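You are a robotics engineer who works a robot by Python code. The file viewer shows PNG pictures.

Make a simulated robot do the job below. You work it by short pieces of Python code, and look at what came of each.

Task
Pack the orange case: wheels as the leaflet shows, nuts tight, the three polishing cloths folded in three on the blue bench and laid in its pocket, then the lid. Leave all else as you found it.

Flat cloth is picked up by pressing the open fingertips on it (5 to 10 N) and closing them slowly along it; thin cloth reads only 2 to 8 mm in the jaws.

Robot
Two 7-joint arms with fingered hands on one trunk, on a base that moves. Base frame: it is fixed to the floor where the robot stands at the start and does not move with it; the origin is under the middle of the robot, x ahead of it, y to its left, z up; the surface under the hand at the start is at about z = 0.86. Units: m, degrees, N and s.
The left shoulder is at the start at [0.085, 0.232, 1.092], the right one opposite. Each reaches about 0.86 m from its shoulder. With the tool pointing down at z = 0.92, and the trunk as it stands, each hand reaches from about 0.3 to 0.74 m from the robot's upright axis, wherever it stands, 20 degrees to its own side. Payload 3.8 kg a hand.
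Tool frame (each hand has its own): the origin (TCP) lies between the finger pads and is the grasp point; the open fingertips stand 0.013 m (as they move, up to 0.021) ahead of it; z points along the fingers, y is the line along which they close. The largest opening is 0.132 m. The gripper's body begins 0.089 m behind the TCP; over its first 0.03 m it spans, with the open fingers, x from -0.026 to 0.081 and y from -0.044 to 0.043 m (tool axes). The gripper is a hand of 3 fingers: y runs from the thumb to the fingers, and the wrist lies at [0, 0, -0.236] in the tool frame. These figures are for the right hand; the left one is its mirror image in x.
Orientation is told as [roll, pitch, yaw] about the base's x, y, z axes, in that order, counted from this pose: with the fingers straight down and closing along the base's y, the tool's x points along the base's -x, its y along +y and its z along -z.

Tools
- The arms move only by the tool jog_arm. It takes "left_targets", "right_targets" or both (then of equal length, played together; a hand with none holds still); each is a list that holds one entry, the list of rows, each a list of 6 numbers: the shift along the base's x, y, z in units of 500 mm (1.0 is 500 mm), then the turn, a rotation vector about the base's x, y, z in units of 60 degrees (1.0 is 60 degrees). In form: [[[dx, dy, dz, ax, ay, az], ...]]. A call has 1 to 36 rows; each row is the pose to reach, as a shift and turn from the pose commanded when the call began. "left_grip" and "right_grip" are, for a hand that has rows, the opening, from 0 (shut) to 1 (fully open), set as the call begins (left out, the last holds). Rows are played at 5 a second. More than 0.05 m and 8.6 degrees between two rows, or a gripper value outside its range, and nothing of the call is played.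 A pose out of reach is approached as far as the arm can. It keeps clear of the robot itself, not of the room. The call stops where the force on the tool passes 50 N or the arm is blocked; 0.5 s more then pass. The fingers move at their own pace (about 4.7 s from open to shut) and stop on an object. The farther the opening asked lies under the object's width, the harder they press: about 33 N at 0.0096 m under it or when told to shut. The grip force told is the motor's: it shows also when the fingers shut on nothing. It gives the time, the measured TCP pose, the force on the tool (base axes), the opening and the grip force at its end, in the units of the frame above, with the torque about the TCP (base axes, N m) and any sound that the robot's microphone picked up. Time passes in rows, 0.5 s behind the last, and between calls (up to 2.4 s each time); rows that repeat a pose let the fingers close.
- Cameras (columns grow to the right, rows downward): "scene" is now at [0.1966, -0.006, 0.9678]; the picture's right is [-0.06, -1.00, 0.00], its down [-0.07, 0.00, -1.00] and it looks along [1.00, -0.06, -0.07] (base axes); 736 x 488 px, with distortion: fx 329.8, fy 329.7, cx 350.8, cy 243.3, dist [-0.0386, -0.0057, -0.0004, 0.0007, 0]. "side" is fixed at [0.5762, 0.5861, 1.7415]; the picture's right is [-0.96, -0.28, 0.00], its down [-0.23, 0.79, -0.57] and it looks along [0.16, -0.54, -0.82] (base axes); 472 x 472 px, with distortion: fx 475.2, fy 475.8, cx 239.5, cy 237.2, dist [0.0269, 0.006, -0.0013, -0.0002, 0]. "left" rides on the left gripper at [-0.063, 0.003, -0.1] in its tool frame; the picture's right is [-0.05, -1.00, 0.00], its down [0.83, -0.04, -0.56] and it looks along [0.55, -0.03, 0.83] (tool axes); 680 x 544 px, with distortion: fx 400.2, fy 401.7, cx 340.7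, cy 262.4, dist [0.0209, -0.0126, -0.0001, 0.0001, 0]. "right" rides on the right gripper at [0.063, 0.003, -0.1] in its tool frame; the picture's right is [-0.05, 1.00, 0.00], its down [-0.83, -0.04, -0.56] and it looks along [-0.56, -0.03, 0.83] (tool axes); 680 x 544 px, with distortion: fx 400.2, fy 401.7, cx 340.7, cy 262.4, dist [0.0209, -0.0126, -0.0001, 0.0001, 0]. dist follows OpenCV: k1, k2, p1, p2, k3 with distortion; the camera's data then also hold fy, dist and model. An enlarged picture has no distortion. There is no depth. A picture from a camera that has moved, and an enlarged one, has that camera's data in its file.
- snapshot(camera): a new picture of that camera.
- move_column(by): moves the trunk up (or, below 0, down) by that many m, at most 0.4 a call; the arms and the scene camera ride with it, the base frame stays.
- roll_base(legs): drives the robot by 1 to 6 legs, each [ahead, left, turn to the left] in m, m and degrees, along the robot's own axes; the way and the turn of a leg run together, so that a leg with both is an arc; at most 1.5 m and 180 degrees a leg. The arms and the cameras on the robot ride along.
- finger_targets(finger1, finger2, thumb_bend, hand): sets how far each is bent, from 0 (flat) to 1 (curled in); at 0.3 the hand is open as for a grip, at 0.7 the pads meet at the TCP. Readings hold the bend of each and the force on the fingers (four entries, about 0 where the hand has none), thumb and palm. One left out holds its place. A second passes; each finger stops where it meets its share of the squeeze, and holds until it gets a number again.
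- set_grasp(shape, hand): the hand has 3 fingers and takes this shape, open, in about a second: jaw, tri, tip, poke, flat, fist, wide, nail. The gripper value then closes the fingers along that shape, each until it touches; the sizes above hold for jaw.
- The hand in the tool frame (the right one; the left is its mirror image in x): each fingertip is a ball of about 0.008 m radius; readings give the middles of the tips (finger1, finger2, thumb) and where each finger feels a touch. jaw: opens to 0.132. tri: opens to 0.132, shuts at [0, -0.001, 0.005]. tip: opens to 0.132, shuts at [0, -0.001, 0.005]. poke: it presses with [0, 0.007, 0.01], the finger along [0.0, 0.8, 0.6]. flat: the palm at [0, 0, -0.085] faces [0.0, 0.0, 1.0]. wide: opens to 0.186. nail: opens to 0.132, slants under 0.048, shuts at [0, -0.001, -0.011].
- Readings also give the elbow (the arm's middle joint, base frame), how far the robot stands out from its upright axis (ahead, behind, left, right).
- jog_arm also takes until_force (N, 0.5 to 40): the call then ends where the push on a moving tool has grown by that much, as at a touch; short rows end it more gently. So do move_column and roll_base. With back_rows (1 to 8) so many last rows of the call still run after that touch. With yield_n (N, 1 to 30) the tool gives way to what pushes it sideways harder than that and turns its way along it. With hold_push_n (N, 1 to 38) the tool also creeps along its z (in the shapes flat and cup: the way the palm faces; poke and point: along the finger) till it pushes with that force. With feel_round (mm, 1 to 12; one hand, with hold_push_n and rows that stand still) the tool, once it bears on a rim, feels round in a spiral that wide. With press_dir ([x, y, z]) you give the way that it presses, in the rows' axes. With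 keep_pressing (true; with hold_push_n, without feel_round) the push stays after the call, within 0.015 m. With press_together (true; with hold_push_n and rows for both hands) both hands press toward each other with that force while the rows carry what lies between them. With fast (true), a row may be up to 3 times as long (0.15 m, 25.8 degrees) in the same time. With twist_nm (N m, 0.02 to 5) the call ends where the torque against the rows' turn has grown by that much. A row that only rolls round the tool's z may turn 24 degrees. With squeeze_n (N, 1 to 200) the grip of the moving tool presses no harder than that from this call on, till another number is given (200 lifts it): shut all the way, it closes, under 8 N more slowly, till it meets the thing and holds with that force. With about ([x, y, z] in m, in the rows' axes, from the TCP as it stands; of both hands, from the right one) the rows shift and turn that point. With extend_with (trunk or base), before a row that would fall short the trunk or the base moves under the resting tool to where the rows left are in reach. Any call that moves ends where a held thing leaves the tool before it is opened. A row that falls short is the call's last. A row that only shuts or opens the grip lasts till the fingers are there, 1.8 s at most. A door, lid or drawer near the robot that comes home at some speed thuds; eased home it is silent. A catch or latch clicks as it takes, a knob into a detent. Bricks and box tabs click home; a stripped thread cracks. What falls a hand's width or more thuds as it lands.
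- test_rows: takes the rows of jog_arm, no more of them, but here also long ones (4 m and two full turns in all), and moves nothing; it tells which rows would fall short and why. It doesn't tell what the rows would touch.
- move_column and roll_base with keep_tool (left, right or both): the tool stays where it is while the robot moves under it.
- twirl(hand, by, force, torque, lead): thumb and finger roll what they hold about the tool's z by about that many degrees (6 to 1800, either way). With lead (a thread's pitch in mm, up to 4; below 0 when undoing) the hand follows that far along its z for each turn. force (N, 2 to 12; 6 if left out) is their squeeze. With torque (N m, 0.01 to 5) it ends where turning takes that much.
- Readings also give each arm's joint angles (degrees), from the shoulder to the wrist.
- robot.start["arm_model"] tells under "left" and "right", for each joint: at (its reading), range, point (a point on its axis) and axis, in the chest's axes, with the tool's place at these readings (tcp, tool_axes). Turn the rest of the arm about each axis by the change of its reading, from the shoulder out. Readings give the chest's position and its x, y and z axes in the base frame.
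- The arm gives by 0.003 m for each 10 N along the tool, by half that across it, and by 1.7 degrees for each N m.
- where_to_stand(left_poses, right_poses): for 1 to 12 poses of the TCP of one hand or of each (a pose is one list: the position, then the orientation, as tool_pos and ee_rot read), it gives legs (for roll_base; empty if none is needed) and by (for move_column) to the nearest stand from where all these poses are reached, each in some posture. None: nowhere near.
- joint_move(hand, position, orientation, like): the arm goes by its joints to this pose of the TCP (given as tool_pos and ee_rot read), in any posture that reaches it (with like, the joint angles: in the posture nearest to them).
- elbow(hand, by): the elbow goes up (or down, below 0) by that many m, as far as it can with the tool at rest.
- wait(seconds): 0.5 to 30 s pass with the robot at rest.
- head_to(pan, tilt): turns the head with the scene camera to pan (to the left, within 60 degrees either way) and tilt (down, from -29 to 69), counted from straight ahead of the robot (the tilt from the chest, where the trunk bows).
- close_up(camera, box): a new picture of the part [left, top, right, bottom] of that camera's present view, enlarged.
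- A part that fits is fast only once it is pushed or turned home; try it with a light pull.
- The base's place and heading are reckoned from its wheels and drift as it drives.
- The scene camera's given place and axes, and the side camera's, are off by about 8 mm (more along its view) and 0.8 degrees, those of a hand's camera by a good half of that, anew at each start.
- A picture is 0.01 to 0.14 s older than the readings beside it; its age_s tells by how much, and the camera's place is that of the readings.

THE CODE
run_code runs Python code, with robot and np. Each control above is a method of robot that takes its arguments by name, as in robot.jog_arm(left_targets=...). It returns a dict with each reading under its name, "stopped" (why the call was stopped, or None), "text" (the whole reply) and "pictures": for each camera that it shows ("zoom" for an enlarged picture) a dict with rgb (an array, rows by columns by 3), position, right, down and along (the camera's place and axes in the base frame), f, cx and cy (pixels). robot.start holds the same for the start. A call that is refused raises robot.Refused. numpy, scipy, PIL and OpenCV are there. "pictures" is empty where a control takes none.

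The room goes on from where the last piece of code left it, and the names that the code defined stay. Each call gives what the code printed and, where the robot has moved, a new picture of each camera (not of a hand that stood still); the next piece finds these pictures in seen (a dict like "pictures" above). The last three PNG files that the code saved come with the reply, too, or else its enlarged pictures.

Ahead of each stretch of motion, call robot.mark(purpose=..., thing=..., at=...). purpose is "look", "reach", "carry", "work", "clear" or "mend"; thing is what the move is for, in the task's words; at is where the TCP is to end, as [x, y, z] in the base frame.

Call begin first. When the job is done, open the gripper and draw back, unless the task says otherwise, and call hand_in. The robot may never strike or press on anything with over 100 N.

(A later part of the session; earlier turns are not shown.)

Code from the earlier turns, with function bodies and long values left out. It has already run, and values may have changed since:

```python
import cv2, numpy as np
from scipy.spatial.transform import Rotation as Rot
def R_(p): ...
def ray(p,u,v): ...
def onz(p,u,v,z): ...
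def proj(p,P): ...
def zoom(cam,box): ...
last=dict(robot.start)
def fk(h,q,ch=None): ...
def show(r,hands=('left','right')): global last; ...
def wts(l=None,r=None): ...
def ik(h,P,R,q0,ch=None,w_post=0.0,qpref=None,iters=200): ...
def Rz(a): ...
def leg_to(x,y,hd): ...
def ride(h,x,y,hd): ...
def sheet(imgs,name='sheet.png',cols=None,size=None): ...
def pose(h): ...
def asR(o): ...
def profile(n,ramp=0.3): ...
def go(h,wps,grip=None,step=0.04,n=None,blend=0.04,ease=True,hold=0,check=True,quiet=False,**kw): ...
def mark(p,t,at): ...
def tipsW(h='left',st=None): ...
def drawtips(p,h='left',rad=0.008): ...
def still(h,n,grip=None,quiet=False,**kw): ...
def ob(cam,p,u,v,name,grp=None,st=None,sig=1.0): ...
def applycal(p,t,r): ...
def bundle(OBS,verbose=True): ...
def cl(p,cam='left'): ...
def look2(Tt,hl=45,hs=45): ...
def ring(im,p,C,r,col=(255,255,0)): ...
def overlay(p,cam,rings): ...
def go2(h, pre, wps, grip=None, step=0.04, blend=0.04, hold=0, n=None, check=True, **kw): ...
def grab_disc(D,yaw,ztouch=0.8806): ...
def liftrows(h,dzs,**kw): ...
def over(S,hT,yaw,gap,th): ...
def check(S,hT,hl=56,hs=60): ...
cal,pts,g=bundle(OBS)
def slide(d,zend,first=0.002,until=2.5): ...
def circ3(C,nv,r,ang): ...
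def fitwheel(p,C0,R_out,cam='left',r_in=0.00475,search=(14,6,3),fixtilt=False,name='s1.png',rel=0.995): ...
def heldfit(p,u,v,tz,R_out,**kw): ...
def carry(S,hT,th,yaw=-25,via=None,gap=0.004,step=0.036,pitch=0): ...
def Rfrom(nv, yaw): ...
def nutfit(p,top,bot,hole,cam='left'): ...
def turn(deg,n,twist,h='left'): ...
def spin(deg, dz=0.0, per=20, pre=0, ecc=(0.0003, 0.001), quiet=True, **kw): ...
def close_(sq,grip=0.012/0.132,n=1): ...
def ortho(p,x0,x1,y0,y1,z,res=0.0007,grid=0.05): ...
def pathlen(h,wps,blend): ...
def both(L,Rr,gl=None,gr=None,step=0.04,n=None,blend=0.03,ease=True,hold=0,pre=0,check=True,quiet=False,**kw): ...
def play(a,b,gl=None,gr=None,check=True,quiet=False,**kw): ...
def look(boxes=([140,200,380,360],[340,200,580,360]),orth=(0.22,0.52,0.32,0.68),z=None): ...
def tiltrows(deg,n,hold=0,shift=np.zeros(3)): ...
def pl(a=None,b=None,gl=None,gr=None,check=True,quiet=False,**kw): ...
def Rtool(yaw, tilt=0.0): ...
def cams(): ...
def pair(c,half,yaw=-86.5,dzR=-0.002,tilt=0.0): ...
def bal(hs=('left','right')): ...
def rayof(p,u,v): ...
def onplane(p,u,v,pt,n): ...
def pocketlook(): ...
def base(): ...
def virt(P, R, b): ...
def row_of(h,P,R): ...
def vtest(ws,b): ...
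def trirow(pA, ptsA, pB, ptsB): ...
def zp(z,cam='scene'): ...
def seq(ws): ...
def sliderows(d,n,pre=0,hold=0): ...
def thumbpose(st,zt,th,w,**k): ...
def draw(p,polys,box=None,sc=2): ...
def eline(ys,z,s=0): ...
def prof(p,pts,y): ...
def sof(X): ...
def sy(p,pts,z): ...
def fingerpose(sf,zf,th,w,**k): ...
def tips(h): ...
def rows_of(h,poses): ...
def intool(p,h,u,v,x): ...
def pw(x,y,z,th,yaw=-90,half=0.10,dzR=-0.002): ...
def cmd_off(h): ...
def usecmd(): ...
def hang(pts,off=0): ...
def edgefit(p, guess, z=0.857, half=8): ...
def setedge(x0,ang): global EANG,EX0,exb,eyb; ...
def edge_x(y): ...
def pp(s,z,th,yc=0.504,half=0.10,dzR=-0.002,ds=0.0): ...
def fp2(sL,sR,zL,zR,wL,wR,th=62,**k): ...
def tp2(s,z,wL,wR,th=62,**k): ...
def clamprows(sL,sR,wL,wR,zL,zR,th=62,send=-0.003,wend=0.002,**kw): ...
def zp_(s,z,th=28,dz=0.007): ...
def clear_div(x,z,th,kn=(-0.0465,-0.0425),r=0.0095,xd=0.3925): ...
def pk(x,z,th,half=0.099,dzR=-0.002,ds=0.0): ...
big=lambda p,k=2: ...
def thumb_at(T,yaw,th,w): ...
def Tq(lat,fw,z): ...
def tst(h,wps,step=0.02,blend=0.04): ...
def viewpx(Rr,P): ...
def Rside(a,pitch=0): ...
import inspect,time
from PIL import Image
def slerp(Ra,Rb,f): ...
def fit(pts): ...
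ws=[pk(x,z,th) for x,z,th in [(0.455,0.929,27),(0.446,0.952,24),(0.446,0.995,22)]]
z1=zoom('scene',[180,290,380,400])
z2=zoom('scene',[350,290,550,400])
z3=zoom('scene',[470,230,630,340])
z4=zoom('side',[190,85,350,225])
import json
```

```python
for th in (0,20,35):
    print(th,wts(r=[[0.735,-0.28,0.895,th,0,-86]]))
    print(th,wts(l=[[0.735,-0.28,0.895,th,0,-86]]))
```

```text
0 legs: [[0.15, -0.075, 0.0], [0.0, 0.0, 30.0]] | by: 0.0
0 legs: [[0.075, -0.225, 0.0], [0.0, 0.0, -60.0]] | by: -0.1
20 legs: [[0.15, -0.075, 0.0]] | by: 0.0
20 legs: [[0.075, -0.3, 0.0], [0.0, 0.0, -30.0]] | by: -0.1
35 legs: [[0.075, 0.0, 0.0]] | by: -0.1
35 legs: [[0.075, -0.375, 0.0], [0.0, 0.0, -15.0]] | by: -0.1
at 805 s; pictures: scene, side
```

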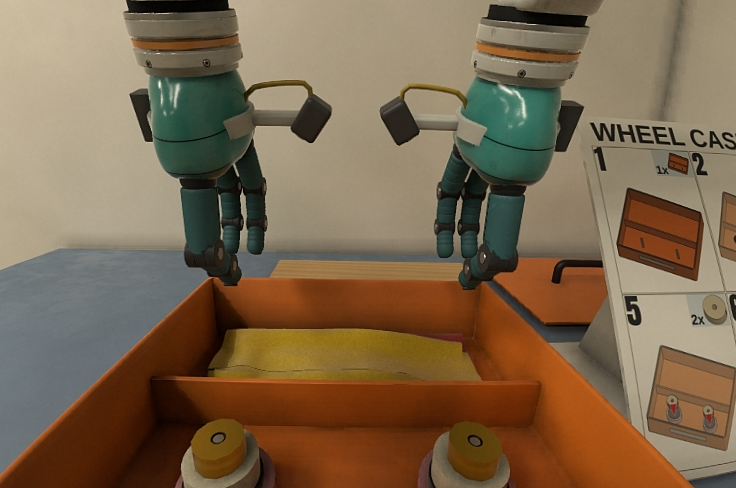

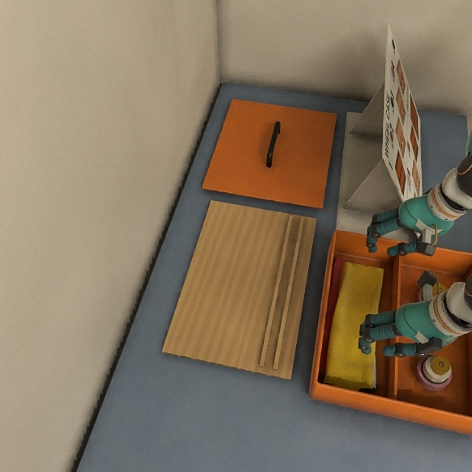

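```python
LQ=np.array([[0.367,-0.075,0.857],[0.394,-0.495,0.857],[0.539,-0.476,1.119],[0.498,-0.063,1.119]])
uu,vv=np.meshgrid(np.linspace(0,1,30),np.linspace(0,1,20));uu=uu.ravel()[:,None];vv=vv.ravel()[:,None]
LP=(LQ[0]*(1-uu)+LQ[1]*uu)*(1-vv)+(LQ[3]*(1-uu)+LQ[2]*uu)*vv
def chest_at(x,y,hd,bow=8.15,dx=-0.012,z=1.1805):
    Rb=Rz(hd); return np.array([x,y,0])+Rb@[dx,0,z], Rb@Rot.from_euler('y',bow,degrees=True).as_matrix()
def segd(a,b,P):
    d=b-a;t=np.clip((P-a)@d/(d@d),0,1);return np.linalg.norm(P-(a+t[:,None]*d),axis=1).min()
def clear_leaf(h,q,ch):
    p,R,pts,axs=fk(h,q,ch); W=p-R[:,2]*0.236
    return min(segd(pts[1],pts[3],LP)-0.06,segd(pts[3],W,LP)-0.048,segd(W,p-R[:,2]*0.09,LP)-0.048),pts[3],pts[1]
HP=np.array([0.737,-0.279,0.895])
import itertools
res=[]
t0=time.time()
seeds={'right':[[110,55,-60,60,100,-70,40],[140,63,-67,60,130,-80,10],[80,45,-85,60,70,-60,70]],
       'left':[[130,45,-110,60,-70,60,-120],[110,35,-125,60,-100,50,-90],[140,60,-90,50,-60,70,-130]]}
for h in ('right','left'):
  for x in (0.0,0.04,0.08):
    for hd in ((0,15,30,45) if h=='right' else (-15,-30,-45,-60)):
      for y in ((-0.1,0.0,0.1) if h=='right' else (-0.2,-0.1,0.0)):
        ch=chest_at(x,y,hd)
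        sh=fk(h,seeds[h][0],ch)[2][1]
        for th in (0,15,30):
            R=Rtool(-85.7,-th); W=HP-R[:,2]*0.236
            D=np.linalg.norm(W-sh)
            if D>0.63: continue
            best=None
            for s in seeds[h]:
                q,e,pts=ik(h,HP,R,s,ch,iters=60)
                if e<1e-3:
                    c,el,_=clear_leaf(h,q,ch)
                    if best is None or c>best[0]: best=(c,q,el)
            if best: res.append((h,x,y,hd,th,round(D,3),round(best[0],3),np.round(best[1]),np.round(best[2],2)))
print(time.time()-t0)
for r_ in res: print(*r_)
```

```text
.1 30 15 0.459 0.041 [  92.   90. -106.   97.   89.  -52.   54.] [ 0.49 -0.47  1.26]
right 0.08 -0.1 30 30 0.408 0.006 [  89.   94. -107.  110.   59.  -45.   79.] [ 0.47 -0.49  1.26]
right 0.08 0.0 30 0 0.526 0.054 [  88.   91. -107.   77.  112.  -64.   23.] [ 0.48 -0.38  1.25]
right 0.08 0.0 30 15 0.469 0.035 [  90.  100. -109.   94.   95.  -47.   38.] [ 0.45 -0.41  1.27]
right 0.08 0.0 30 30 0.42 -0.001 [  89.  105. -113.  107.   65.  -35.   64.] [ 0.42 -0.43  1.27]
right 0.08 0.1 30 0 0.552 0.052 [  86.   95. -112.   67.  121.  -63.    5.] [ 0.46 -0.3   1.25]
right 0.08 0.1 30 15 0.499 0.033 [  90.  106. -117.   85.  108.  -44.   16.] [ 0.42 -0.34  1.27]
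right 0.08 0.1 30 30 0.455 -0.003 [ 58. 112. -90.  99.  86. -24.  38.] [ 0.39 -0.36  1.28]
right 0.08 -0.1 45 0 0.476 0.077 [  93.  106. -115.   92.  108.  -60.   37.] [ 0.52 -0.43  1.27]
right 0.08 -0.1 45 15 0.418 0.053 [ 64. 113. -87. 108.  88. -47.  56.] [ 0.5  -0.46  1.28]
right 0.08 -0.1 45 30 0.369 0.016 [ 63. 116. -92. 120.  54. -39.  86.] [ 0.48 -0.47  1.29]
right 0.08 0.0 45 0 0.493 0.074 [ 61. 113. -91.  88. 117. -57.  20.] [ 0.49 -0.36  1.28]
right 0.08 0.0 45 15 0.438 0.053 [ 62. 121. -96. 103. 101. -37.  35.] [ 0.46 -0.38  1.3 ]
right 0.08 0.0 45 30 0.393 0.014 [ 57. 125. -99. 114.  58. -22.  75.] [ 0.44 -0.39  1.32]
right 0.08 0.1 45 0 0.529 0.076 [  59.  116. -100.   76.  131.  -55.   -1.] [ 0.48 -0.27  1.29]
right 0.08 0.1 45 15 0.48 0.052 [  65.  125. -109.   92.  122.  -33.    6.] [ 0.44 -0.29  1.31]
right 0.08 0.1 45 30 0.44 0.026 [ 14. 128. -80. 104.  74.   7.  66.] [ 0.46 -0.25  1.35]
left 0.0 -0.2 -15 30 0.623 -0.036 [  99.   13. -116.   24.  -75.   53. -124.] [ 0.38 -0.12  1.17]
left 0.0 -0.2 -30 15 0.606 0.018 [  99.   38. -116.   41.  -65.   60. -126.] [ 0.45 -0.1   1.21]
left 0.0 -0.2 -30 30 0.563 0.01 [ 106.   41. -128.   64.  -85.   45.  -97.] [ 0.45 -0.09  1.25]
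left 0.0 -0.1 -30 30 0.618 -0.023 [  99.   22. -121.   31.  -76.   55. -111.] [ 0.42 -0.08  1.19]
left 0.0 -0.2 -45 0 0.601 0.043 [  94.   59. -116.   45.  -52.   69. -135.] [ 0.51 -0.11  1.22]
left 0.0 -0.2 -45 15 0.549 0.062 [ 104.   65. -126.   69.  -71.   51. -112.] [ 0.5  -0.09  1.27]
left 0.0 -0.2 -45 30 0.505 0.029 [ 111.   63. -138.   84.  -97.   43.  -81.] [ 0.5  -0.1   1.29]
left 0.0 -0.1 -45 15 0.597 0.037 [  99.   48. -120.   47.  -65.   59. -116.] [ 0.49 -0.07  1.23]
left 0.0 -0.1 -45 30 0.558 0.021 [ 106.   48. -132.   66.  -85.   48.  -89.] [ 0.48 -0.08  1.26]
left 0.0 0.0 -45 30 0.623 -0.024 [  96.   27. -122.   25.  -73.   58. -108.] [ 0.43 -0.07  1.17]
left 0.0 -0.2 -60 0 0.554 0.079 [ 100.   85. -129.   67.  -53.   59. -130.] [ 0.54 -0.11  1.27]
left 0.0 -0.2 -60 15 0.5 0.079 [ 111.   88. -140.   85.  -79.   47. -105.] [ 0.53 -0.09  1.29]
left 0.0 -0.2 -60 30 0.455 0.038 [ 116.   88. -146.   98. -110.   46.  -73.] [ 0.53 -0.09  1.3 ]
left 0.0 -0.1 -60 0 0.593 0.052 [  94.   70. -121.   50.  -50.   66. -128.] [ 0.53 -0.09  1.24]
left 0.0 -0.1 -60 15 0.543 0.074 [ 104.   73. -131.   71.  -70.   51. -105.] [ 0.53 -0.07  1.27]
left 0.0 -0.1 -60 30 0.503 0.037 [ 103.   76. -127.   85. -102.   52.  -77.] [ 0.53 -0.06  1.27]
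left 0.0 0.0 -60 15 0.6 0.043 [  97.   56. -123.   45.  -62.   60. -112.] [ 0.5  -0.06  1.23]
left 0.0 0.0 -60 30 0.565 0.026 [ 100.   59. -123.   63.  -90.   55.  -85.] [ 0.51 -0.05  1.24]
left 0.04 -0.2 -15 30 0.589 -0.004 [ 106.   21. -122.   51.  -82.   49. -104.] [ 0.43 -0.09  1.23]
left 0.04 -0.2 -30 0 0.622 0.01 [  95.   34. -111.   26.  -54.   76. -139.] [ 0.49 -0.12  1.19]
left 0.04 -0.2 -30 15 0.571 0.052 [ 104.   44. -120.   60.  -70.   55. -114.] [ 0.5  -0.08  1.25]
left 0.04 -0.2 -30 30 0.529 0.026 [ 111.   43. -131.   76.  -92.   45.  -85.] [ 0.49 -0.09  1.28]
left 0.04 -0.1 -30 15 0.625 -0.006 [  97.   20. -113.   20.  -64.   67. -126.] [ 0.45 -0.09  1.17]
left 0.04 -0.1 -30 30 0.588 0.008 [ 106.   27. -125.   52.  -81.   52.  -95.] [ 0.47 -0.07  1.23]
left 0.04 -0.2 -45 0 0.565 0.064 [ 100.   65. -120.   63.  -56.   63. -125.] [ 0.55 -0.08  1.25]
left 0.04 -0.2 -45 15 0.513 0.081 [ 109.   67. -130.   81.  -76.   49. -102.] [ 0.54 -0.08  1.29]
left 0.04 -0.2 -45 30 0.471 0.041 [ 106.   69. -126.   94. -108.   53.  -74.] [ 0.54 -0.06  1.28]
left 0.04 -0.1 -45 0 0.611 0.028 [  95.   46. -114.   38.  -53.   72. -128.] [ 0.53 -0.08  1.21]
left 0.04 -0.1 -45 15 0.565 0.069 [ 104.   52. -124.   63.  -69.   55. -105.] [ 0.53 -0.06  1.26]
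left 0.04 -0.1 -45 30 0.528 0.036 [ 105.   53. -123.   77.  -97.   54.  -78.] [ 0.53 -0.05  1.26]
left 0.04 0.0 -45 15 0.628 -0.017 [  93.   24. -114.   11.  -62.   71. -124.] [ 0.46 -0.08  1.16]
left 0.04 0.0 -45 30 0.596 0.013 [ 103.   33. -127.   48.  -78.   55.  -92.] [ 0.49 -0.05  1.22]
left 0.04 -0.2 -60 0 0.517 0.081 [ 107.   89. -133.   80.  -60.   56. -120.] [ 0.57 -0.08  1.28]
left 0.04 -0.2 -60 15 0.463 0.092 [ 116.   91. -143.   96.  -87.   48.  -94.] [ 0.56 -0.07  1.3 ]
left 0.04 -0.2 -60 30 0.42 0.046 [ 108.   94. -132.  108. -117.   56.  -68.] [ 0.57 -0.06  1.29]
left 0.04 -0.1 -60 0 0.558 0.066 [ 100.   74. -124.   66.  -55.   61. -119.] [ 0.57 -0.07  1.26]
left 0.04 -0.1 -60 15 0.51 0.088 [ 109.   75. -135.   82.  -76.   50.  -95.] [ 0.56 -0.06  1.29]
left 0.04 -0.1 -60 30 0.472 0.047 [ 106.   77. -128.   94. -107.   56.  -68.] [ 0.57 -0.06  1.28]
left 0.04 0.0 -60 0 0.613 0.031 [  93.   55. -116.   37.  -50.   71. -123.] [ 0.54 -0.06  1.21]
left 0.04 0.0 -60 15 0.57 0.072 [ 102.   59. -126.   61.  -67.   56. -101.] [ 0.55 -0.05  1.26]
left 0.04 0.0 -60 30 0.537 0.041 [ 103.   60. -125.   74.  -94.   56.  -76.] [ 0.55 -0.05  1.26]
left 0.08 -0.2 -15 15 0.597 0.03 [ 105.   22. -115.   46.  -68.   60. -119.] [ 0.48 -0.08  1.22]
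left 0.08 -0.2 -15 30 0.556 0.017 [ 111.   24. -125.   66.  -87.   47.  -91.] [ 0.47 -0.08  1.26]
left 0.08 -0.1 -15 30 0.617 -0.02 [ 104.    4. -119.   30.  -78.   57. -108.] [ 0.43 -0.07  1.18]
left 0.08 -0.2 -30 0 0.586 0.048 [ 101.   43. -114.   53.  -57.   67. -125.] [ 0.54 -0.08  1.23]
left 0.08 -0.2 -30 15 0.537 0.076 [ 108.   47. -123.   73.  -74.   52. -103.] [ 0.53 -0.07  1.27]
left 0.08 -0.2 -30 30 0.497 0.039 [ 109.   48. -122.   86. -103.   53.  -76.] [ 0.53 -0.06  1.28]
left 0.08 -0.1 -30 15 0.594 0.048 [ 104.   29. -118.   48.  -67.   60. -109.] [ 0.51 -0.06  1.23]
left 0.08 -0.1 -30 30 0.558 0.029 [ 107.   31. -120.   65.  -92.   55.  -84.] [ 0.51 -0.05  1.25]
left 0.08 -0.2 -45 0 0.529 0.071 [ 104.   69. -123.   76.  -60.   58. -116.] [ 0.58 -0.07  1.27]
left 0.08 -0.2 -45 15 0.478 0.092 [ 113.   68. -133.   92.  -82.   48.  -92.] [ 0.57 -0.07  1.3 ]
left 0.08 -0.2 -45 30 0.438 0.048 [ 108.   70. -126.  103. -113.   56.  -66.] [ 0.58 -0.06  1.29]
left 0.08 -0.1 -45 0 0.578 0.057 [ 100.   52. -117.   57.  -56.   65. -117.] [ 0.57 -0.05  1.24]
left 0.08 -0.1 -45 15 0.533 0.083 [ 108.   53. -126.   75.  -73.   53.  -95.] [ 0.57 -0.05  1.28]
left 0.08 -0.1 -45 30 0.498 0.046 [ 108.   53. -124.   86. -101.   56.  -69.] [ 0.57 -0.05  1.28]
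left 0.08 0.0 -45 15 0.6 0.049 [ 102.   35. -119.   45.  -66.   62. -105.] [ 0.53 -0.04  1.22]
left 0.08 0.0 -45 30 0.57 0.034 [ 104.   36. -121.   60.  -89.   59.  -81.] [ 0.53 -0.04  1.24]
left 0.08 -0.2 -60 0 0.48 0.077 [ 112.   93. -136.   91.  -66.   55. -111.] [ 0.61 -0.07  1.29]
left 0.08 -0.2 -60 15 0.428 0.086 [ 121.   93. -145.  105.  -93.   50.  -85.] [ 0.6  -0.06  1.31]
left 0.08 -0.2 -60 30 0.386 0.051 [ 109.   94. -133.  116. -121.   60.  -61.] [ 0.61 -0.06  1.29]
left 0.08 -0.1 -60 0 0.524 0.071 [ 105.   77. -127.   78.  -59.   57. -109.] [ 0.61 -0.05  1.28]
left 0.08 -0.1 -60 15 0.477 0.086 [ 114.   76. -137.   92.  -82.   49.  -85.] [ 0.6  -0.06  1.31]
left 0.08 -0.1 -60 30 0.441 0.051 [ 108.   77. -129.  102. -110.   59.  -61.] [ 0.61 -0.06  1.29]
left 0.08 0.0 -60 0 0.582 0.065 [  99.   60. -119.   55.  -54.   65. -112.] [ 0.59 -0.04  1.24]
left 0.08 0.0 -60 15 0.541 0.087 [ 107.   60. -129.   72.  -71.   54.  -91.] [ 0.58 -0.04  1.28]
left 0.08 0.0 -60 30 0.511 0.049 [ 106.   60. -126.   82.  -98.   59.  -67.] [ 0.58 -0.05  1.27]
at 805 s; pictures: none, as the robot has not moved
```

```python
for r_ in res:
    if r_[0]=='right' and r_[1]<=0.04 and r_[6]>0.015: print(*r_)
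import os; print([f for f in os.listdir('.') if not f.endswith('.png')][:30], len(os.listdir('.')))
```

```text
right 0.0 -0.1 30 0 0.597 0.02 [  87.   66. -101.   45.  117.  -73.   18.] [ 0.46 -0.36  1.21]
right 0.0 -0.1 30 15 0.538 0.02 [  89.   79. -104.   72.  101.  -53.   37.] [ 0.44 -0.42  1.24]
right 0.0 0.0 30 0 0.604 0.018 [  83.   73. -102.   41.  121.  -73.    6.] [ 0.45 -0.3   1.21]
right 0.0 0.0 30 15 0.546 0.018 [  86.   87. -106.   69.  109.  -50.   22.] [ 0.41 -0.36  1.24]
right 0.0 0.1 30 15 0.572 0.016 [  82.   91. -110.   59.  124.  -49.    1.] [ 0.4  -0.28  1.24]
right 0.0 -0.1 45 0 0.555 0.052 [  87.   93. -112.   66.  121.  -63.   22.] [ 0.48 -0.38  1.25]
right 0.0 -0.1 45 15 0.496 0.037 [  91.  103. -115.   86.  101.  -46.   40.] [ 0.45 -0.42  1.27]
right 0.0 0.0 45 0 0.57 0.053 [  87.   98. -122.   60.  131.  -62.    5.] [ 0.47 -0.3   1.26]
right 0.0 0.0 45 15 0.514 0.034 [  97.  110. -128.   81.  111.  -43.   21.] [ 0.43 -0.35  1.27]
right 0.0 0.1 45 0 0.601 0.047 [  82.   96. -137.   44.  154.  -64.  -18.] [ 0.47 -0.2   1.24]
right 0.0 0.1 45 15 0.549 0.034 [  58.  112. -101.   69.  135.  -41.   -5.] [ 0.42 -0.26  1.27]
right 0.04 -0.1 30 0 0.558 0.041 [  89.   75. -103.   65.  113.  -68.   28.] [ 0.49 -0.4   1.23]
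right 0.04 -0.1 30 15 0.498 0.031 [  90.   85. -105.   85.   95.  -52.   46.] [ 0.46 -0.45  1.25]
right 0.04 0.0 30 0 0.565 0.04 [  86.   83. -105.   62.  117.  -67.   15.] [ 0.46 -0.35  1.24]
right 0.04 0.0 30 15 0.507 0.028 [  88.   94. -108.   83.  102.  -48.   30.] [ 0.43 -0.39  1.26]
right 0.04 0.1 30 0 0.589 0.035 [  82.   86. -109.   50.  126.  -68.   -2.] [ 0.45 -0.27  1.23]
right 0.04 0.1 30 15 0.535 0.026 [  87.   99. -114.   74.  116.  -45.    9.] [ 0.41 -0.31  1.26]
right 0.04 -0.1 45 0 0.515 0.066 [  90.  100. -114.   80.  114.  -61.   30.] [ 0.5  -0.41  1.27]
right 0.04 -0.1 45 15 0.457 0.044 [  93.  108. -116.   97.   92.  -47.   48.] [ 0.47 -0.44  1.28]
right 0.04 0.0 45 0 0.531 0.064 [  93.  106. -124.   75.  121.  -59.   14.] [ 0.48 -0.34  1.27]
right 0.04 0.0 45 15 0.476 0.044 [ 62. 116. -94.  93. 107. -40.  28.] [ 0.44 -0.37  1.29]
right 0.04 0.1 45 0 0.565 0.065 [ 100.  107. -144.   61.  137.  -58.   -8.] [ 0.47 -0.24  1.27]
right 0.04 0.1 45 15 0.514 0.044 [  63.  119. -106.   82.  129.  -37.    0.] [ 0.43 -0.28  1.29]
['now.json', '.link', '.new', '.mark', '.shown', 'printed.txt', 'pics'] 20
at 805 s; pictures: none, as the robot has not moved
```

```python
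mark('look','room between robot and blue bench',pose('right')[0])
r=robot.head_to(pan=-25,tilt=69);show(r,())
S=cl(robot.snapshot(camera='scene')['pictures']['scene'],'scene');print(S['position'],S['along'],S['down'])
```

```text
t 806.1 stopped: None
base [-0.0313, 0.113, 3.3] chest [-0.0432, 0.113, 1.1805] [0.9881, 0.0606, -0.1415] travel [-0.477, 0.005]
  >> cut short: leg 1
[0.1415 0.097  1.0229] [ 0.5052 -0.2122 -0.8365] [-0.7839  0.2926 -0.5477]
at 806 s; pictures: scene, side
```

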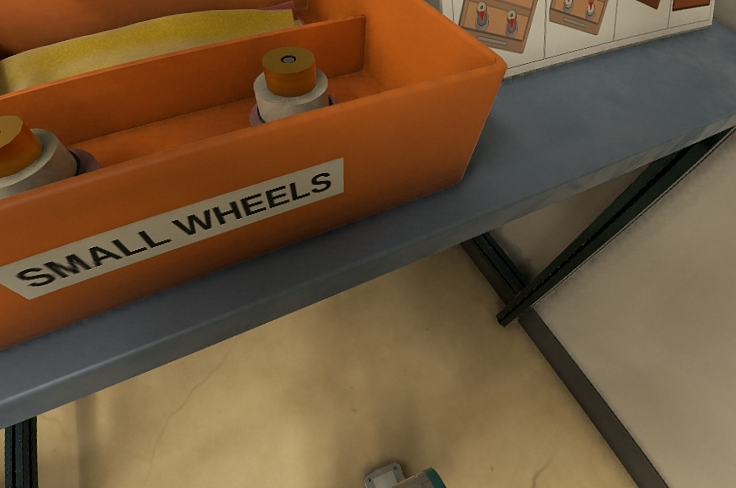

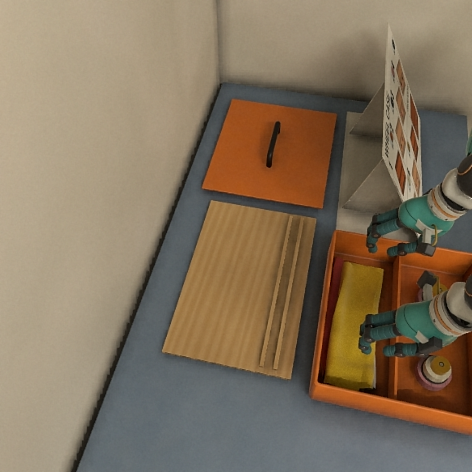

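```python
print([k for k in last if 'head' in k],[last[k] for k in last if 'head' in k])
print('knee',[np.round(onz(S,425,470,z),3) for z in (0.1,0.3,0.45)],'toe',onz(S,380,468,0.03))
print('bench edge',onz(S,300,300,0.85),onz(S,560,195,0.85),'leg',onz(S,502,322,0.0))
print('case front corner',onz(S,503,66,0.942),onz(S,462,181,0.857))
Rg=Rtool(-85.7,0)
path=[((0.46,0.22,1.0),Rtool(-50,-18)),((0.62,0.08,1.0),Rtool(-68,-8)),((0.71,-0.08,1.0),Rtool(-80,-2)),((0.737,-0.279,0.98),Rg),((0.737,-0.279,0.895),Rg),((0.737,-0.279,0.99),Rg),((0.715,-0.08,1.0),Rg),((0.69,0.03,1.0),Rg),((0.6,0.13,1.0),Rg),((0.385,0.137,1.0),Rg),((0.385,0.137,0.96),Rg)]
for B in [(0.015,-0.04,45),(0.02,-0.06,45),(0.02,-0.02,50)]:
    ch=chest_at(*B);q=np.array(last['right_joint angles'],float);print(B)
    for P,R in path:
        q,e,pts=ik('right',P,R,q,ch);c,el,sh=clear_leaf('right',q,ch)
        print('  ',P,round(e,4),np.round(q),round(c,3),np.round(el,2),round(np.linalg.norm(np.array(P)-R[:,2]*0.236-sh),3))
    print(robot.test_rows(right_targets=[[row_of('right',*virt(P,R,B)) for P,R in path]])['text'][:400])
```

```text
['robot x, y, heading', 'head pan, tilt'] [[-0.0313, 0.113, 3.3], [-24.9, 57.3]]
knee [array([ 0.043, -0.07 ,  0.1  ]), array([ 0.065, -0.034,  0.3  ]), array([ 0.08 , -0.007,  0.45 ])] toe [0.0819 0.0215 0.03  ]
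bench edge [0.2203 0.0937 0.85  ] [ 0.232  -0.1024  0.85  ] leg [ 0.3001 -0.5139  0.    ]
case front corner [ 0.2589 -0.0275  0.942 ] [ 0.2629 -0.0363  0.857 ]
(0.015, -0.04, 45)
   (0.46, 0.22, 1.0) 0.0 [101.  57. -84. 108.  83. -77.  80.] 0.082 [ 0.51 -0.1   1.27] 0.411
   (0.62, 0.08, 1.0) 0.0 [ 95.  77. -84.  95.  95. -79.  61.] 0.081 [ 0.52 -0.22  1.26] 0.463
   (0.71, -0.08, 1.0) 0.0 [ 89.  91. -86.  81. 104. -81.  43.] 0.087 [ 0.5  -0.3   1.27] 0.51
   (0.737, -0.279, 0.98) 0.0 [ 79. 106. -91.  70. 113. -77.  19.] 0.089 [ 0.46 -0.37  1.27] 0.541
   (0.737, -0.279, 0.895) 0.0 [ 71. 101. -96.  70. 118. -64.  18.] 0.05 [ 0.47 -0.36  1.25] 0.543
   (0.737, -0.279, 0.99) 0.0 [ 80. 106. -91.  70. 113. -79.  19.] 0.093 [ 0.46 -0.37  1.27] 0.542
   (0.715, -0.08, 1.0) 0.0 [ 89.  89. -86.  77. 105. -83.  46.] 0.084 [ 0.5  -0.29  1.26] 0.523
   (0.69, 0.03, 1.0) 0.0 [ 93.  76. -85.  73. 104. -85.  57.] 0.072 [ 0.52 -0.22  1.26] 0.533
   (0.6, 0.13, 1.0) 0.0 [ 97.  66. -85.  82. 103. -85.  76.] 0.074 [ 0.52 -0.16  1.26] 0.508
   (0.385, 0.137, 1.0) 0.0 [103.  62. -84. 118. 102. -80. 117.] 0.094 [ 0.51 -0.13  1.28] 0.371
   (0.385, 0.137, 0.96) 0.0 [ 99.  60. -86. 118.  97. -77. 118.] 0.076 [ 0.52 -0.12  1.26] 0.369
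every row is in reach
right fingertips at the last pose, as now bent (base frame): [[0.385, -0.003, 0.956], [0.371, -0.022, 0.956], [0.347, 0.011, 0.957]]
(0.02, -0.06, 45)
   (0.46, 0.22, 1.0) 0.0 [102.  53. -84. 105.  83. -78.  80.] 0.081 [ 0.51 -0.1   1.26] 0.426
   (0.62, 0.08, 1.0) 0.0 [ 95.  74. -84.  93.  95. -80.  62.] 0.078 [ 0.53 -0.22  1.26] 0.47
   (0.71, -0.08, 1.0) 0.0 [ 89.  89. -85.  81. 103. -82.  45.] 0.084 [ 0.51 -0.31  1.26] 0.51
   (0.737, -0.279, 0.98) 0.0 [ 79. 105. -89.  73. 112. -77.  23.] 0.089 [ 0.46 -0.39  1.27] 0.533
   (0.737, -0.279, 0.895) 0.0 [ 72. 100. -95.  72. 116. -64.  22.] 0.051 [ 0.48 -0.38  1.25] 0.535
   (0.737, -0.279, 0.99) 0.0 [ 81. 106. -89.  73. 111. -79.  23.] 0.094 [ 0.46 -0.39  1.27] 0.534
   (0.715, -0.08, 1.0) 0.0 [ 89.  87. -85.  77. 105. -84.  48.] 0.08 [ 0.51 -0.3   1.26] 0.523
   (0.69, 0.03, 1.0) 0.0 [ 93.  73. -84.  72. 103. -86.  58.] 0.069 [ 0.53 -0.22  1.25] 0.537
   (0.6, 0.13, 1.0) 0.0 [ 97.  63. -84.  79. 102. -85.  76.] 0.071 [ 0.52 -0.16  1.26] 0.517
   (0.385, 0.137, 1.0) 0.0 [103.  58. -83. 114. 102. -81. 117.] 0.09 [ 0.51 -0.13  1.28] 0.387
   (0.385, 0.137, 0.96) 0.0 [ 99.  57. -86. 115.  97. -78. 118.] 0.073 [ 0.52 -0.12  1.26] 0.385
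every row is in reach
right fingertips at the last pose, as now bent (base frame): [[0.395, 0.015, 0.956], [0.38, -0.004, 0.956], [0.357, 0.029, 0.957]]
(0.02, -0.02, 50)
   (0.46, 0.22, 1.0) 0.0 [100.  67. -84. 118.  82. -78.  85.] 0.081 [ 0.53 -0.09  1.27] 0.371
   (0.62, 0.08, 1.0) 0.0 [ 93.  89. -85. 104.  96. -77.  63.] 0.086 [ 0.53 -0.22  1.27] 0.429
   (0.71, -0.08, 1.0) 0.0 [ 87. 103. -88.  88. 105. -79.  42.] 0.098 [ 0.5  -0.3   1.28] 0.487
   (0.737, -0.279, 0.98) 0.0 [ 79. 115. -98.  74. 117. -74.  15.] 0.098 [ 0.46 -0.35  1.29] 0.532
   (0.737, -0.279, 0.895) 0.0 [  73.  109. -107.   73.  124.  -59.   13.] 0.063 [ 0.48 -0.33  1.27] 0.534
   (0.737, -0.279, 0.99) 0.0 [ 81. 116. -98.  73. 116. -76.  16.] 0.102 [ 0.45 -0.35  1.29] 0.533
   (0.715, -0.08, 1.0) 0.0 [ 87. 101. -88.  84. 107. -81.  45.] 0.095 [ 0.5  -0.29  1.28] 0.5
   (0.69, 0.03, 1.0) 0.0 [ 91.  88. -87.  83. 105. -83.  58.] 0.08 [ 0.53 -0.22  1.27] 0.503
   (0.6, 0.13, 1.0) 0.0 [ 96.  78. -86.  92. 103. -83.  79.] 0.078 [ 0.54 -0.16  1.27] 0.472
   (0.385, 0.137, 1.0) 0.0 [102.  71. -84. 127. 102. -79. 121.] 0.092 [ 0.53 -0.12  1.28] 0.331
   (0.385, 0.137, 0.96) 0.0 [ 98.  70. -87. 127.  96. -76. 123.] 0.077 [ 0.54 -0.11  1.27] 0.329
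every row is in reach
right fingertips at the last pose, as now bent (base frame): [[0.356, -0.049, 0.956], [0.339, -0.067, 0.956], [0.319, -0.032, 0.957]]
at 806 s; pictures: scene, side
```

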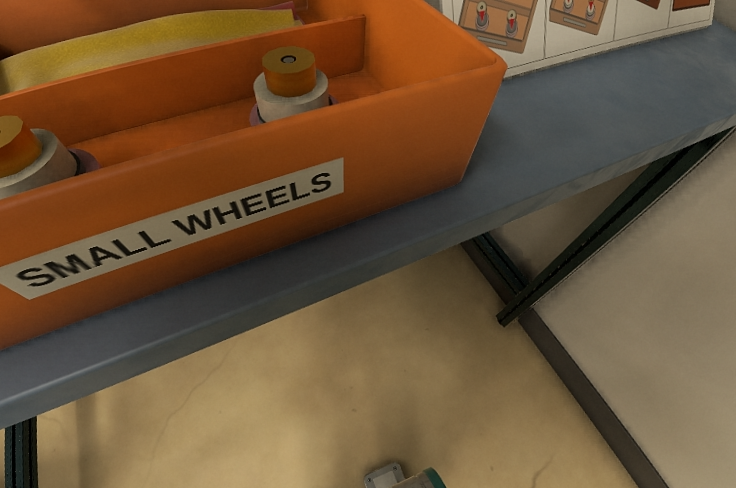

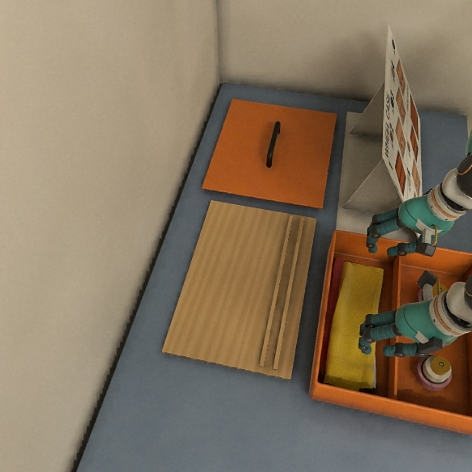

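```python
mark('reach','lid of the orange case',ride('right',0.015,-0.04,45))
r=robot.head_to(pan=-30,tilt=22);show(r,())
r=robot.roll_base(legs=[leg_to(0.015,-0.04,45)]);show(r)
```

```text
t 807.5 stopped: None
base [-0.0313, 0.113, 3.3] chest [-0.0432, 0.113, 1.1805] [0.9881, 0.0606, -0.1415] travel [-0.477, 0.005]
t 809.9 stopped: None
left pos [0.2815, 0.3687, 0.9953] rot [22.1, 0.3, -44.1] F [-0.7, -1.7, 1.2] T [0.2, -0.08, 0.05] gap 0.0238 gf 0.0
   q [132.4, 47.2, -122.9, 114.6, -89.8, 47.2, -89.7] elb [-0.007, 0.382, 1.392] ff [0.0, 0.1, 0.1, 0.0, 0.0, 0.0] tips [[-0.0123, 0.019, 0.005], [0.012, 0.0186, 0.0044], [0.0001, -0.0208, 0.0037]]
right pos [0.4246, 0.2303, 0.9928] rot [22.0, 0.0, -43.9] F [0.2, 0.1, 0.2] T [-0.01, 0.03, -0.01] gap 0.0222 gf 0.1
   q [101.0, 55.0, -84.2, 114.9, 76.4, -75.8, 83.6] elb [0.5072, -0.0922, 1.263] ff [0.0, 0.1, 0.0, 0.0, 0.0, 0.1] tips [[0.0119, 0.0183, 0.0053], [-0.0123, 0.0194, 0.0048], [-0.0003, -0.0204, 0.0043]]
base [0.0151, -0.0362, 45.2] chest [0.0056, -0.0461, 1.1806] [0.6994, 0.7006, -0.1415] travel [-0.478, 0.004]
at 810 s; pictures: scene, right, left, side
```

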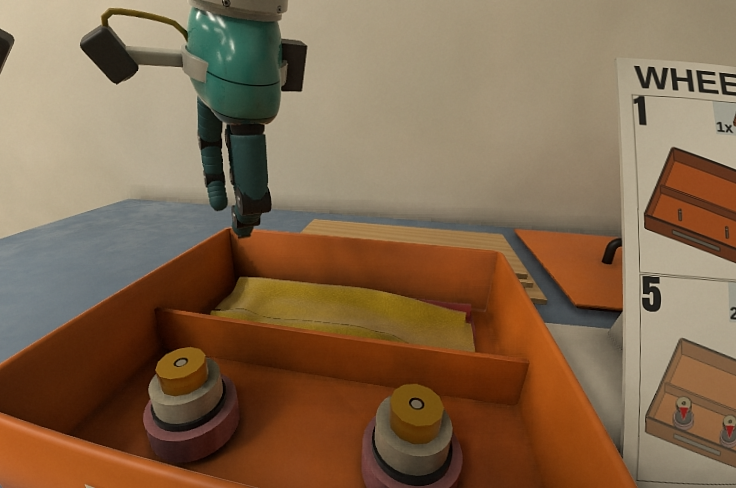

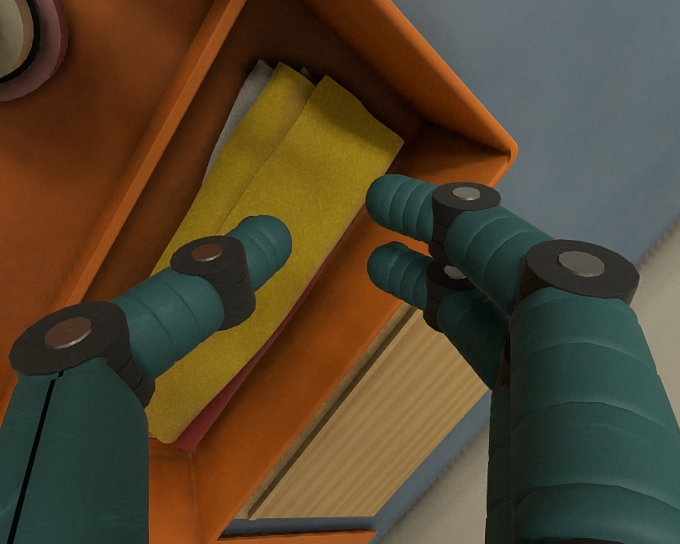

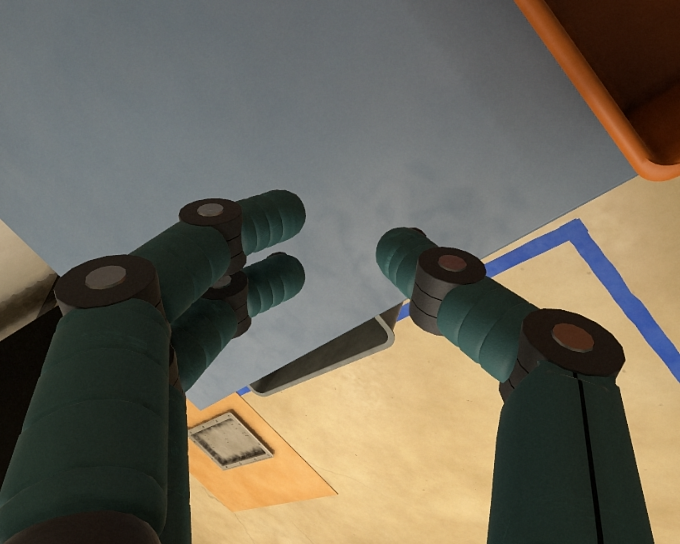

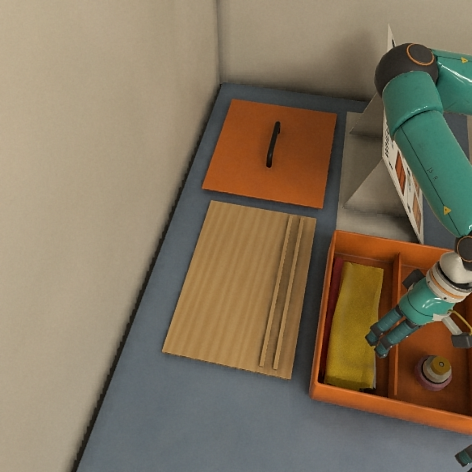

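```python
S,Lc,Rc=cams(); V0=dict(S=S,L=Lc,R=Rc,st=dict(last))
def zc(cam,u,v,w=40,h=None):
    W_,H_={'scene':(736,488),'side':(472,472)}.get(cam,(680,544))
    h=h or w*H_/W_
    b=[int(max(0,min(W_-2*w,u-w))),int(max(0,min(H_-2*h,v-h)))];b+= [int(b[0]+2*w),int(b[1]+2*h)]
    z=zoom(cam,b); return cl(z,cam) if cam in cal else z
ZA=dict(rFL=zc('right',505,153,60),rFR=zc('right',222,520,60),lNL=zc('left',640,160,60),sFL=zc('scene',230,235,60),sFR=zc('scene',500,258,60),sNL=zc('scene',30,400,60))
sheet([ZA[k] for k in ('rFL','rFR','lNL')],'/tmp/a.png');sheet([ZA[k] for k in ('sFL','sFR','sNL')],'/tmp/b.png')
print({k:(v['rgb'].shape,v['f'],v['cx'],v['cy']) for k,v in ZA.items()})
```

```text
{'rFL': ((545, 680, 3), 2283.5, -592.8, 891.6), 'rFR': ((545, 680, 3), 2281.9, 1012.6, -1045.7), 'lNL': ((545, 680, 3), 2294.9, -1249.0, 853.2), 'sFL': ((486, 736, 3), 1981.5, 1101.8, 296.5), 'sFR': ((486, 736, 3), 1965.8, -532.7, 156.5), 'sNL': ((486, 736, 3), 1638.9, 1917.4, -590.6)}
at 810 s; pictures: none, as the robot has not moved
```

View /tmp/a.png

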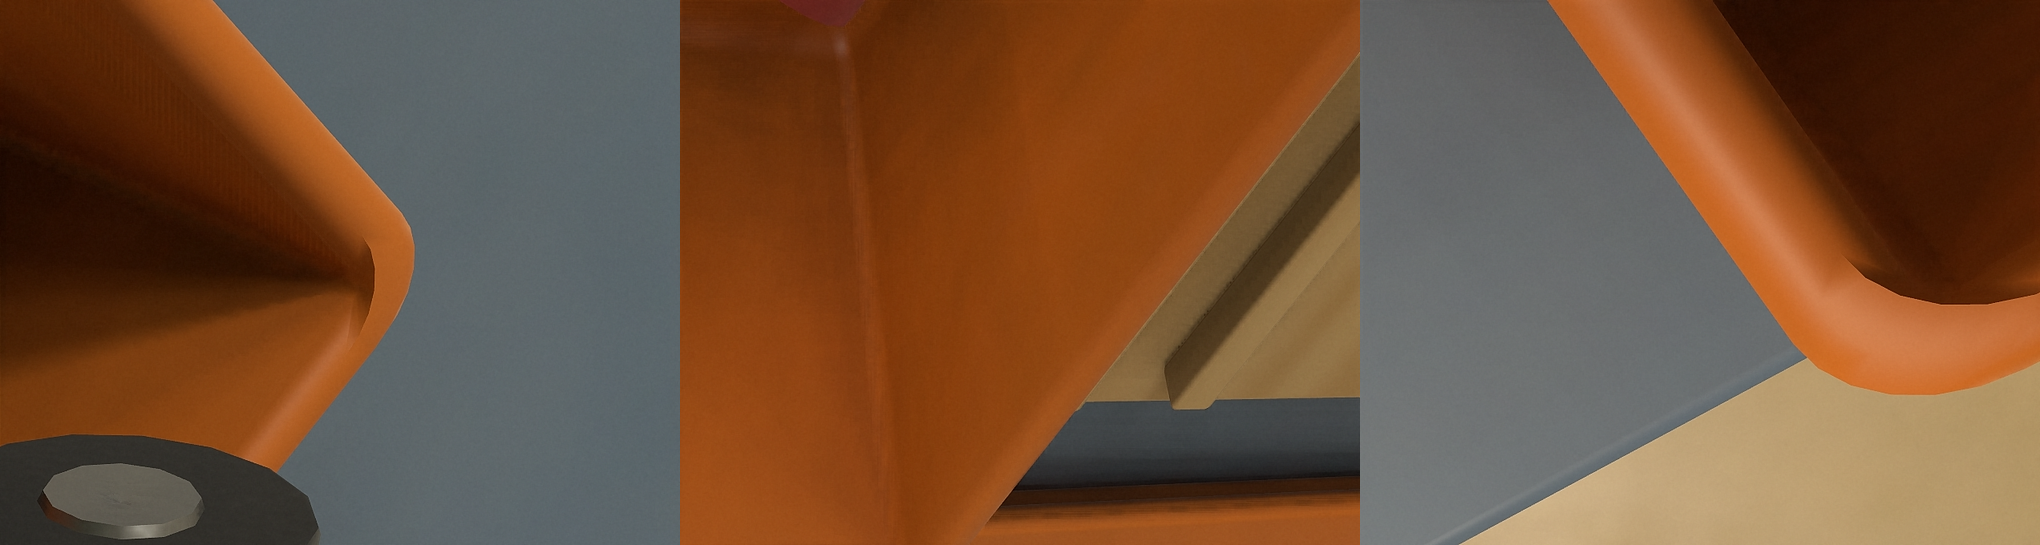

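View /tmp/b.png

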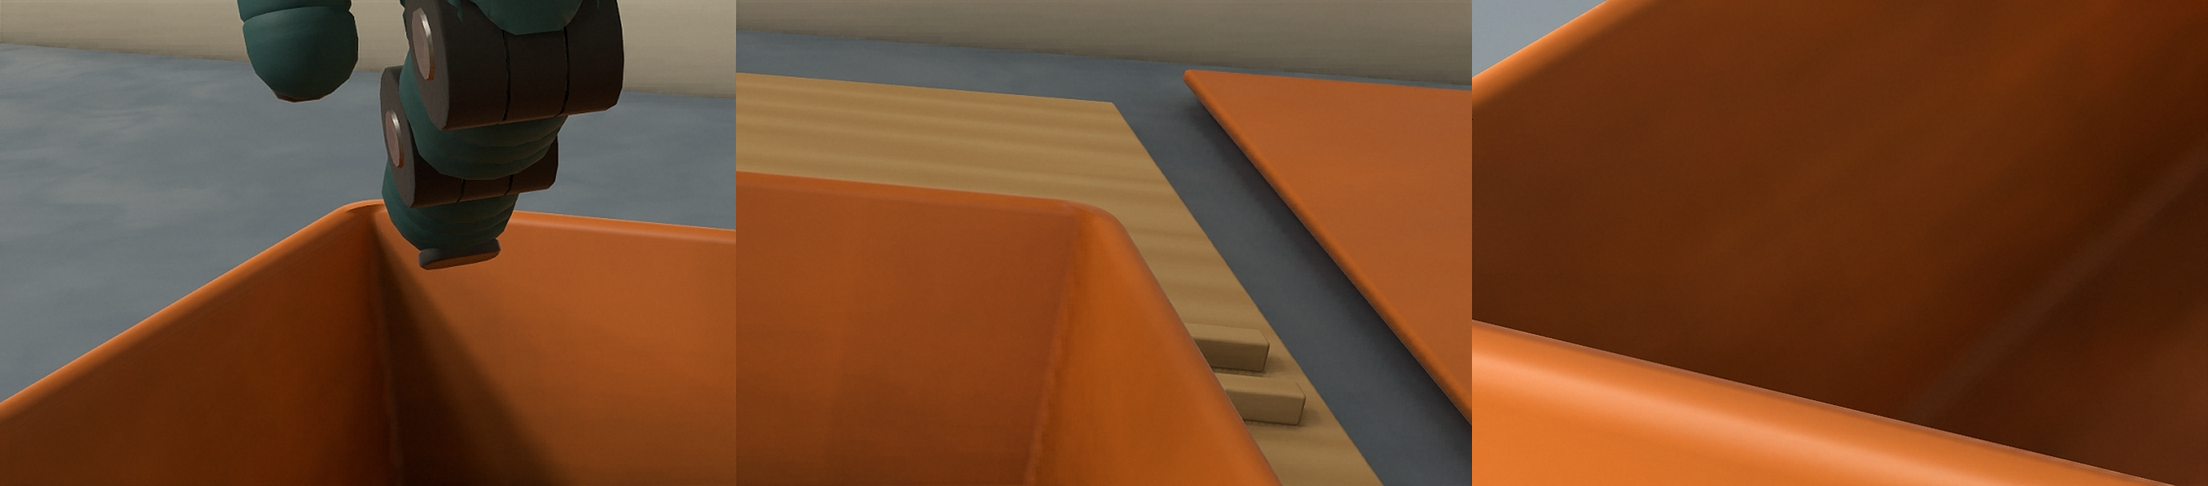

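```python
from scipy.optimize import least_squares
from scipy.ndimage import map_coordinates, gaussian_filter
def rect_edges(m):
    cx,cy,ph,a,b,z=m[:6];R=Rz(ph);c=np.array([cx,cy,z])
    C={k:c+R@[sx*a,sy_*b,0] for k,(sx,sy_) in dict(FL=(1,1),FR=(1,-1),NL=(-1,1),NR=(-1,-1)).items()}
    return dict(far=(C['FL'],C['FR']),right=(C['FR'],C['NR']),near=(C['NR'],C['NL']),left=(C['NL'],C['FL'])),C
def silh(p,A,B,r,sg,ts):
    d=(B-A)/np.linalg.norm(B-A);o=np.array(p['position']);n=np.cross(d,A-o);n/=np.linalg.norm(n)
    return np.array([A+(B-A)*t+sg*r*n for t in ts]),n
def find_edge(p,A,B,r,sg,ts,rng=0.004,key=None,minc=6):
    X,n=silh(p,A,B,r,sg,ts);g=gaussian_filter(p['rgb'].astype(float),(0.8,0.8,0));out=[]
    ch=(g[...,0]-g[...,2]) if key is None else key(g)
    H_,W_=ch.shape
    for x in X:
        if (x-np.array(p['position']))@np.array(p['along'])<0.03: continue
        uv=proj(p,np.array([x-sg*n*rng,x+sg*n*rng]))
        if uv.min()<2 or uv[:,0].max()>W_-3 or uv[:,1].max()>H_-3: continue
        N=int(np.linalg.norm(uv[1]-uv[0])*3)+7;s=np.linspace(0,1,N);pts=uv[0]+s[:,None]*(uv[1]-uv[0])
        v=map_coordinates(ch,[pts[:,1],pts[:,0]],order=1);dv=-(v[3:]-v[:-3]);k=np.argmax(dv)
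        if dv[k]<minc or k==0 or k==len(dv)-1: continue
        lo,hi=max(0,k-3),min(len(dv),k+4);w=np.clip(dv[lo:hi]-dv[k]*0.5,0,None);kk=(w*np.arange(lo,hi)).sum()/w.sum()+1.5
        out.append(uv[0]+kk/(N-1)*(uv[1]-uv[0]))
    return np.array(out)
def outer_sign(p,A,B,cen):
    # side of the tube that faces away from the rectangle's middle in the picture
    _,n=silh(p,A,B,0,1,[0]);return -np.sign((cen-A)@n)
def edge_res(p,uvs,A,B,r,sg):
    d=(B-A)/np.linalg.norm(B-A);out=[]
    for u,v in uvs:
        o,e=ray(p,u,v);n=np.cross(d,e);n/=np.linalg.norm(n);out.append(((o-A)@n)-sg*r*np.sign(n@np.cross(d,A-o)))
    return np.array(out)
mC=np.array([0.385,0.137,4.3,0.140,0.160,0.939])
from PIL import ImageDraw
def collect(pics,m,r,spec,rng=0.008):
    E,C=rect_edges(m);cen=np.array([m[0],m[1],m[5]]);obs=[]
    for nm,e,t0,t1,side in spec:
        p=pics[nm];A,B=E[e];sg=outer_sign(p,A,B,cen)*side
        uv=find_edge(p,A,B,r,sg,np.linspace(t0,t1,25),rng)
        if len(uv): obs.append((nm,p,e,uv,sg))
    return obs
def drawobs(p,obs,nm):
    I=Image.fromarray(p['rgb']);d=ImageDraw.Draw(I)
    for o in obs:
        if o[0]==nm:
            for u,v in o[3]: d.ellipse([u-1.5,v-1.5,u+1.5,v+1.5],fill=(0,255,0))
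    return np.array(I)
pics=dict(S=S,R=Rc,L=Lc)
spec=[('S','left',0.08,0.95,1),('S','far',0.15,0.95,1),('S','right',0.05,0.7,1),('S','near',0.3,0.95,-1),('R','left',0.6,0.96,1),('R','far',0.3,0.9,1),('L','left',0.03,0.4,1)]
obsC=collect(pics,mC,0.003,spec,0.012)
sheet([drawobs(pics[k],obsC,k) for k in 'SRL'],'/tmp/a.png')
def fitrect(obs,m0,r,prior=None,verbose=True):
    def f(m):
        E,C=rect_edges(m);rr=[edge_res(p,uv,*E[e],r,sg)/0.0007/np.sqrt(len(uv)/5) for nm,p,e,uv,sg in obs]
        if prior is not None: rr.append((m-m0)/prior)
        return np.concatenate(rr)
    s=least_squares(f,m0,x_scale=[.001,.001,.2,.001,.001,.001],loss='soft_l1');E,C=rect_edges(s.x)
    if verbose:
        print(np.round(s.x,4))
        for nm,p,e,uv,sg in obs: rr=edge_res(p,uv,*E[e],r,sg)*1000;print('  ',nm,e,len(uv),np.round([rr[0],np.median(rr),rr[-1]],1))
    return s.x
mC1=fitrect(obsC,mC,0.003,prior=np.array([1,1,100,1,1,0.003]))
```

```text
[0.3868 0.1404 4.2674 0.1399 0.1604 0.9382]
   S left 23 [ 0.2 -0.  -0.4]
   S far 23 [ 0.8 -0.3 -1.5]
   S right 25 [10.5 -0.8 -1.4]
   S near 7 [ 0.4 -0.1 -0.3]
   R left 18 [-0.   0.3  0.5]
   R far 24 [-0.7  0.   1. ]
   L left 10 [-0.1 -0.2 -0.3]
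at 810 s; pictures: none, as the robot has not moved
```

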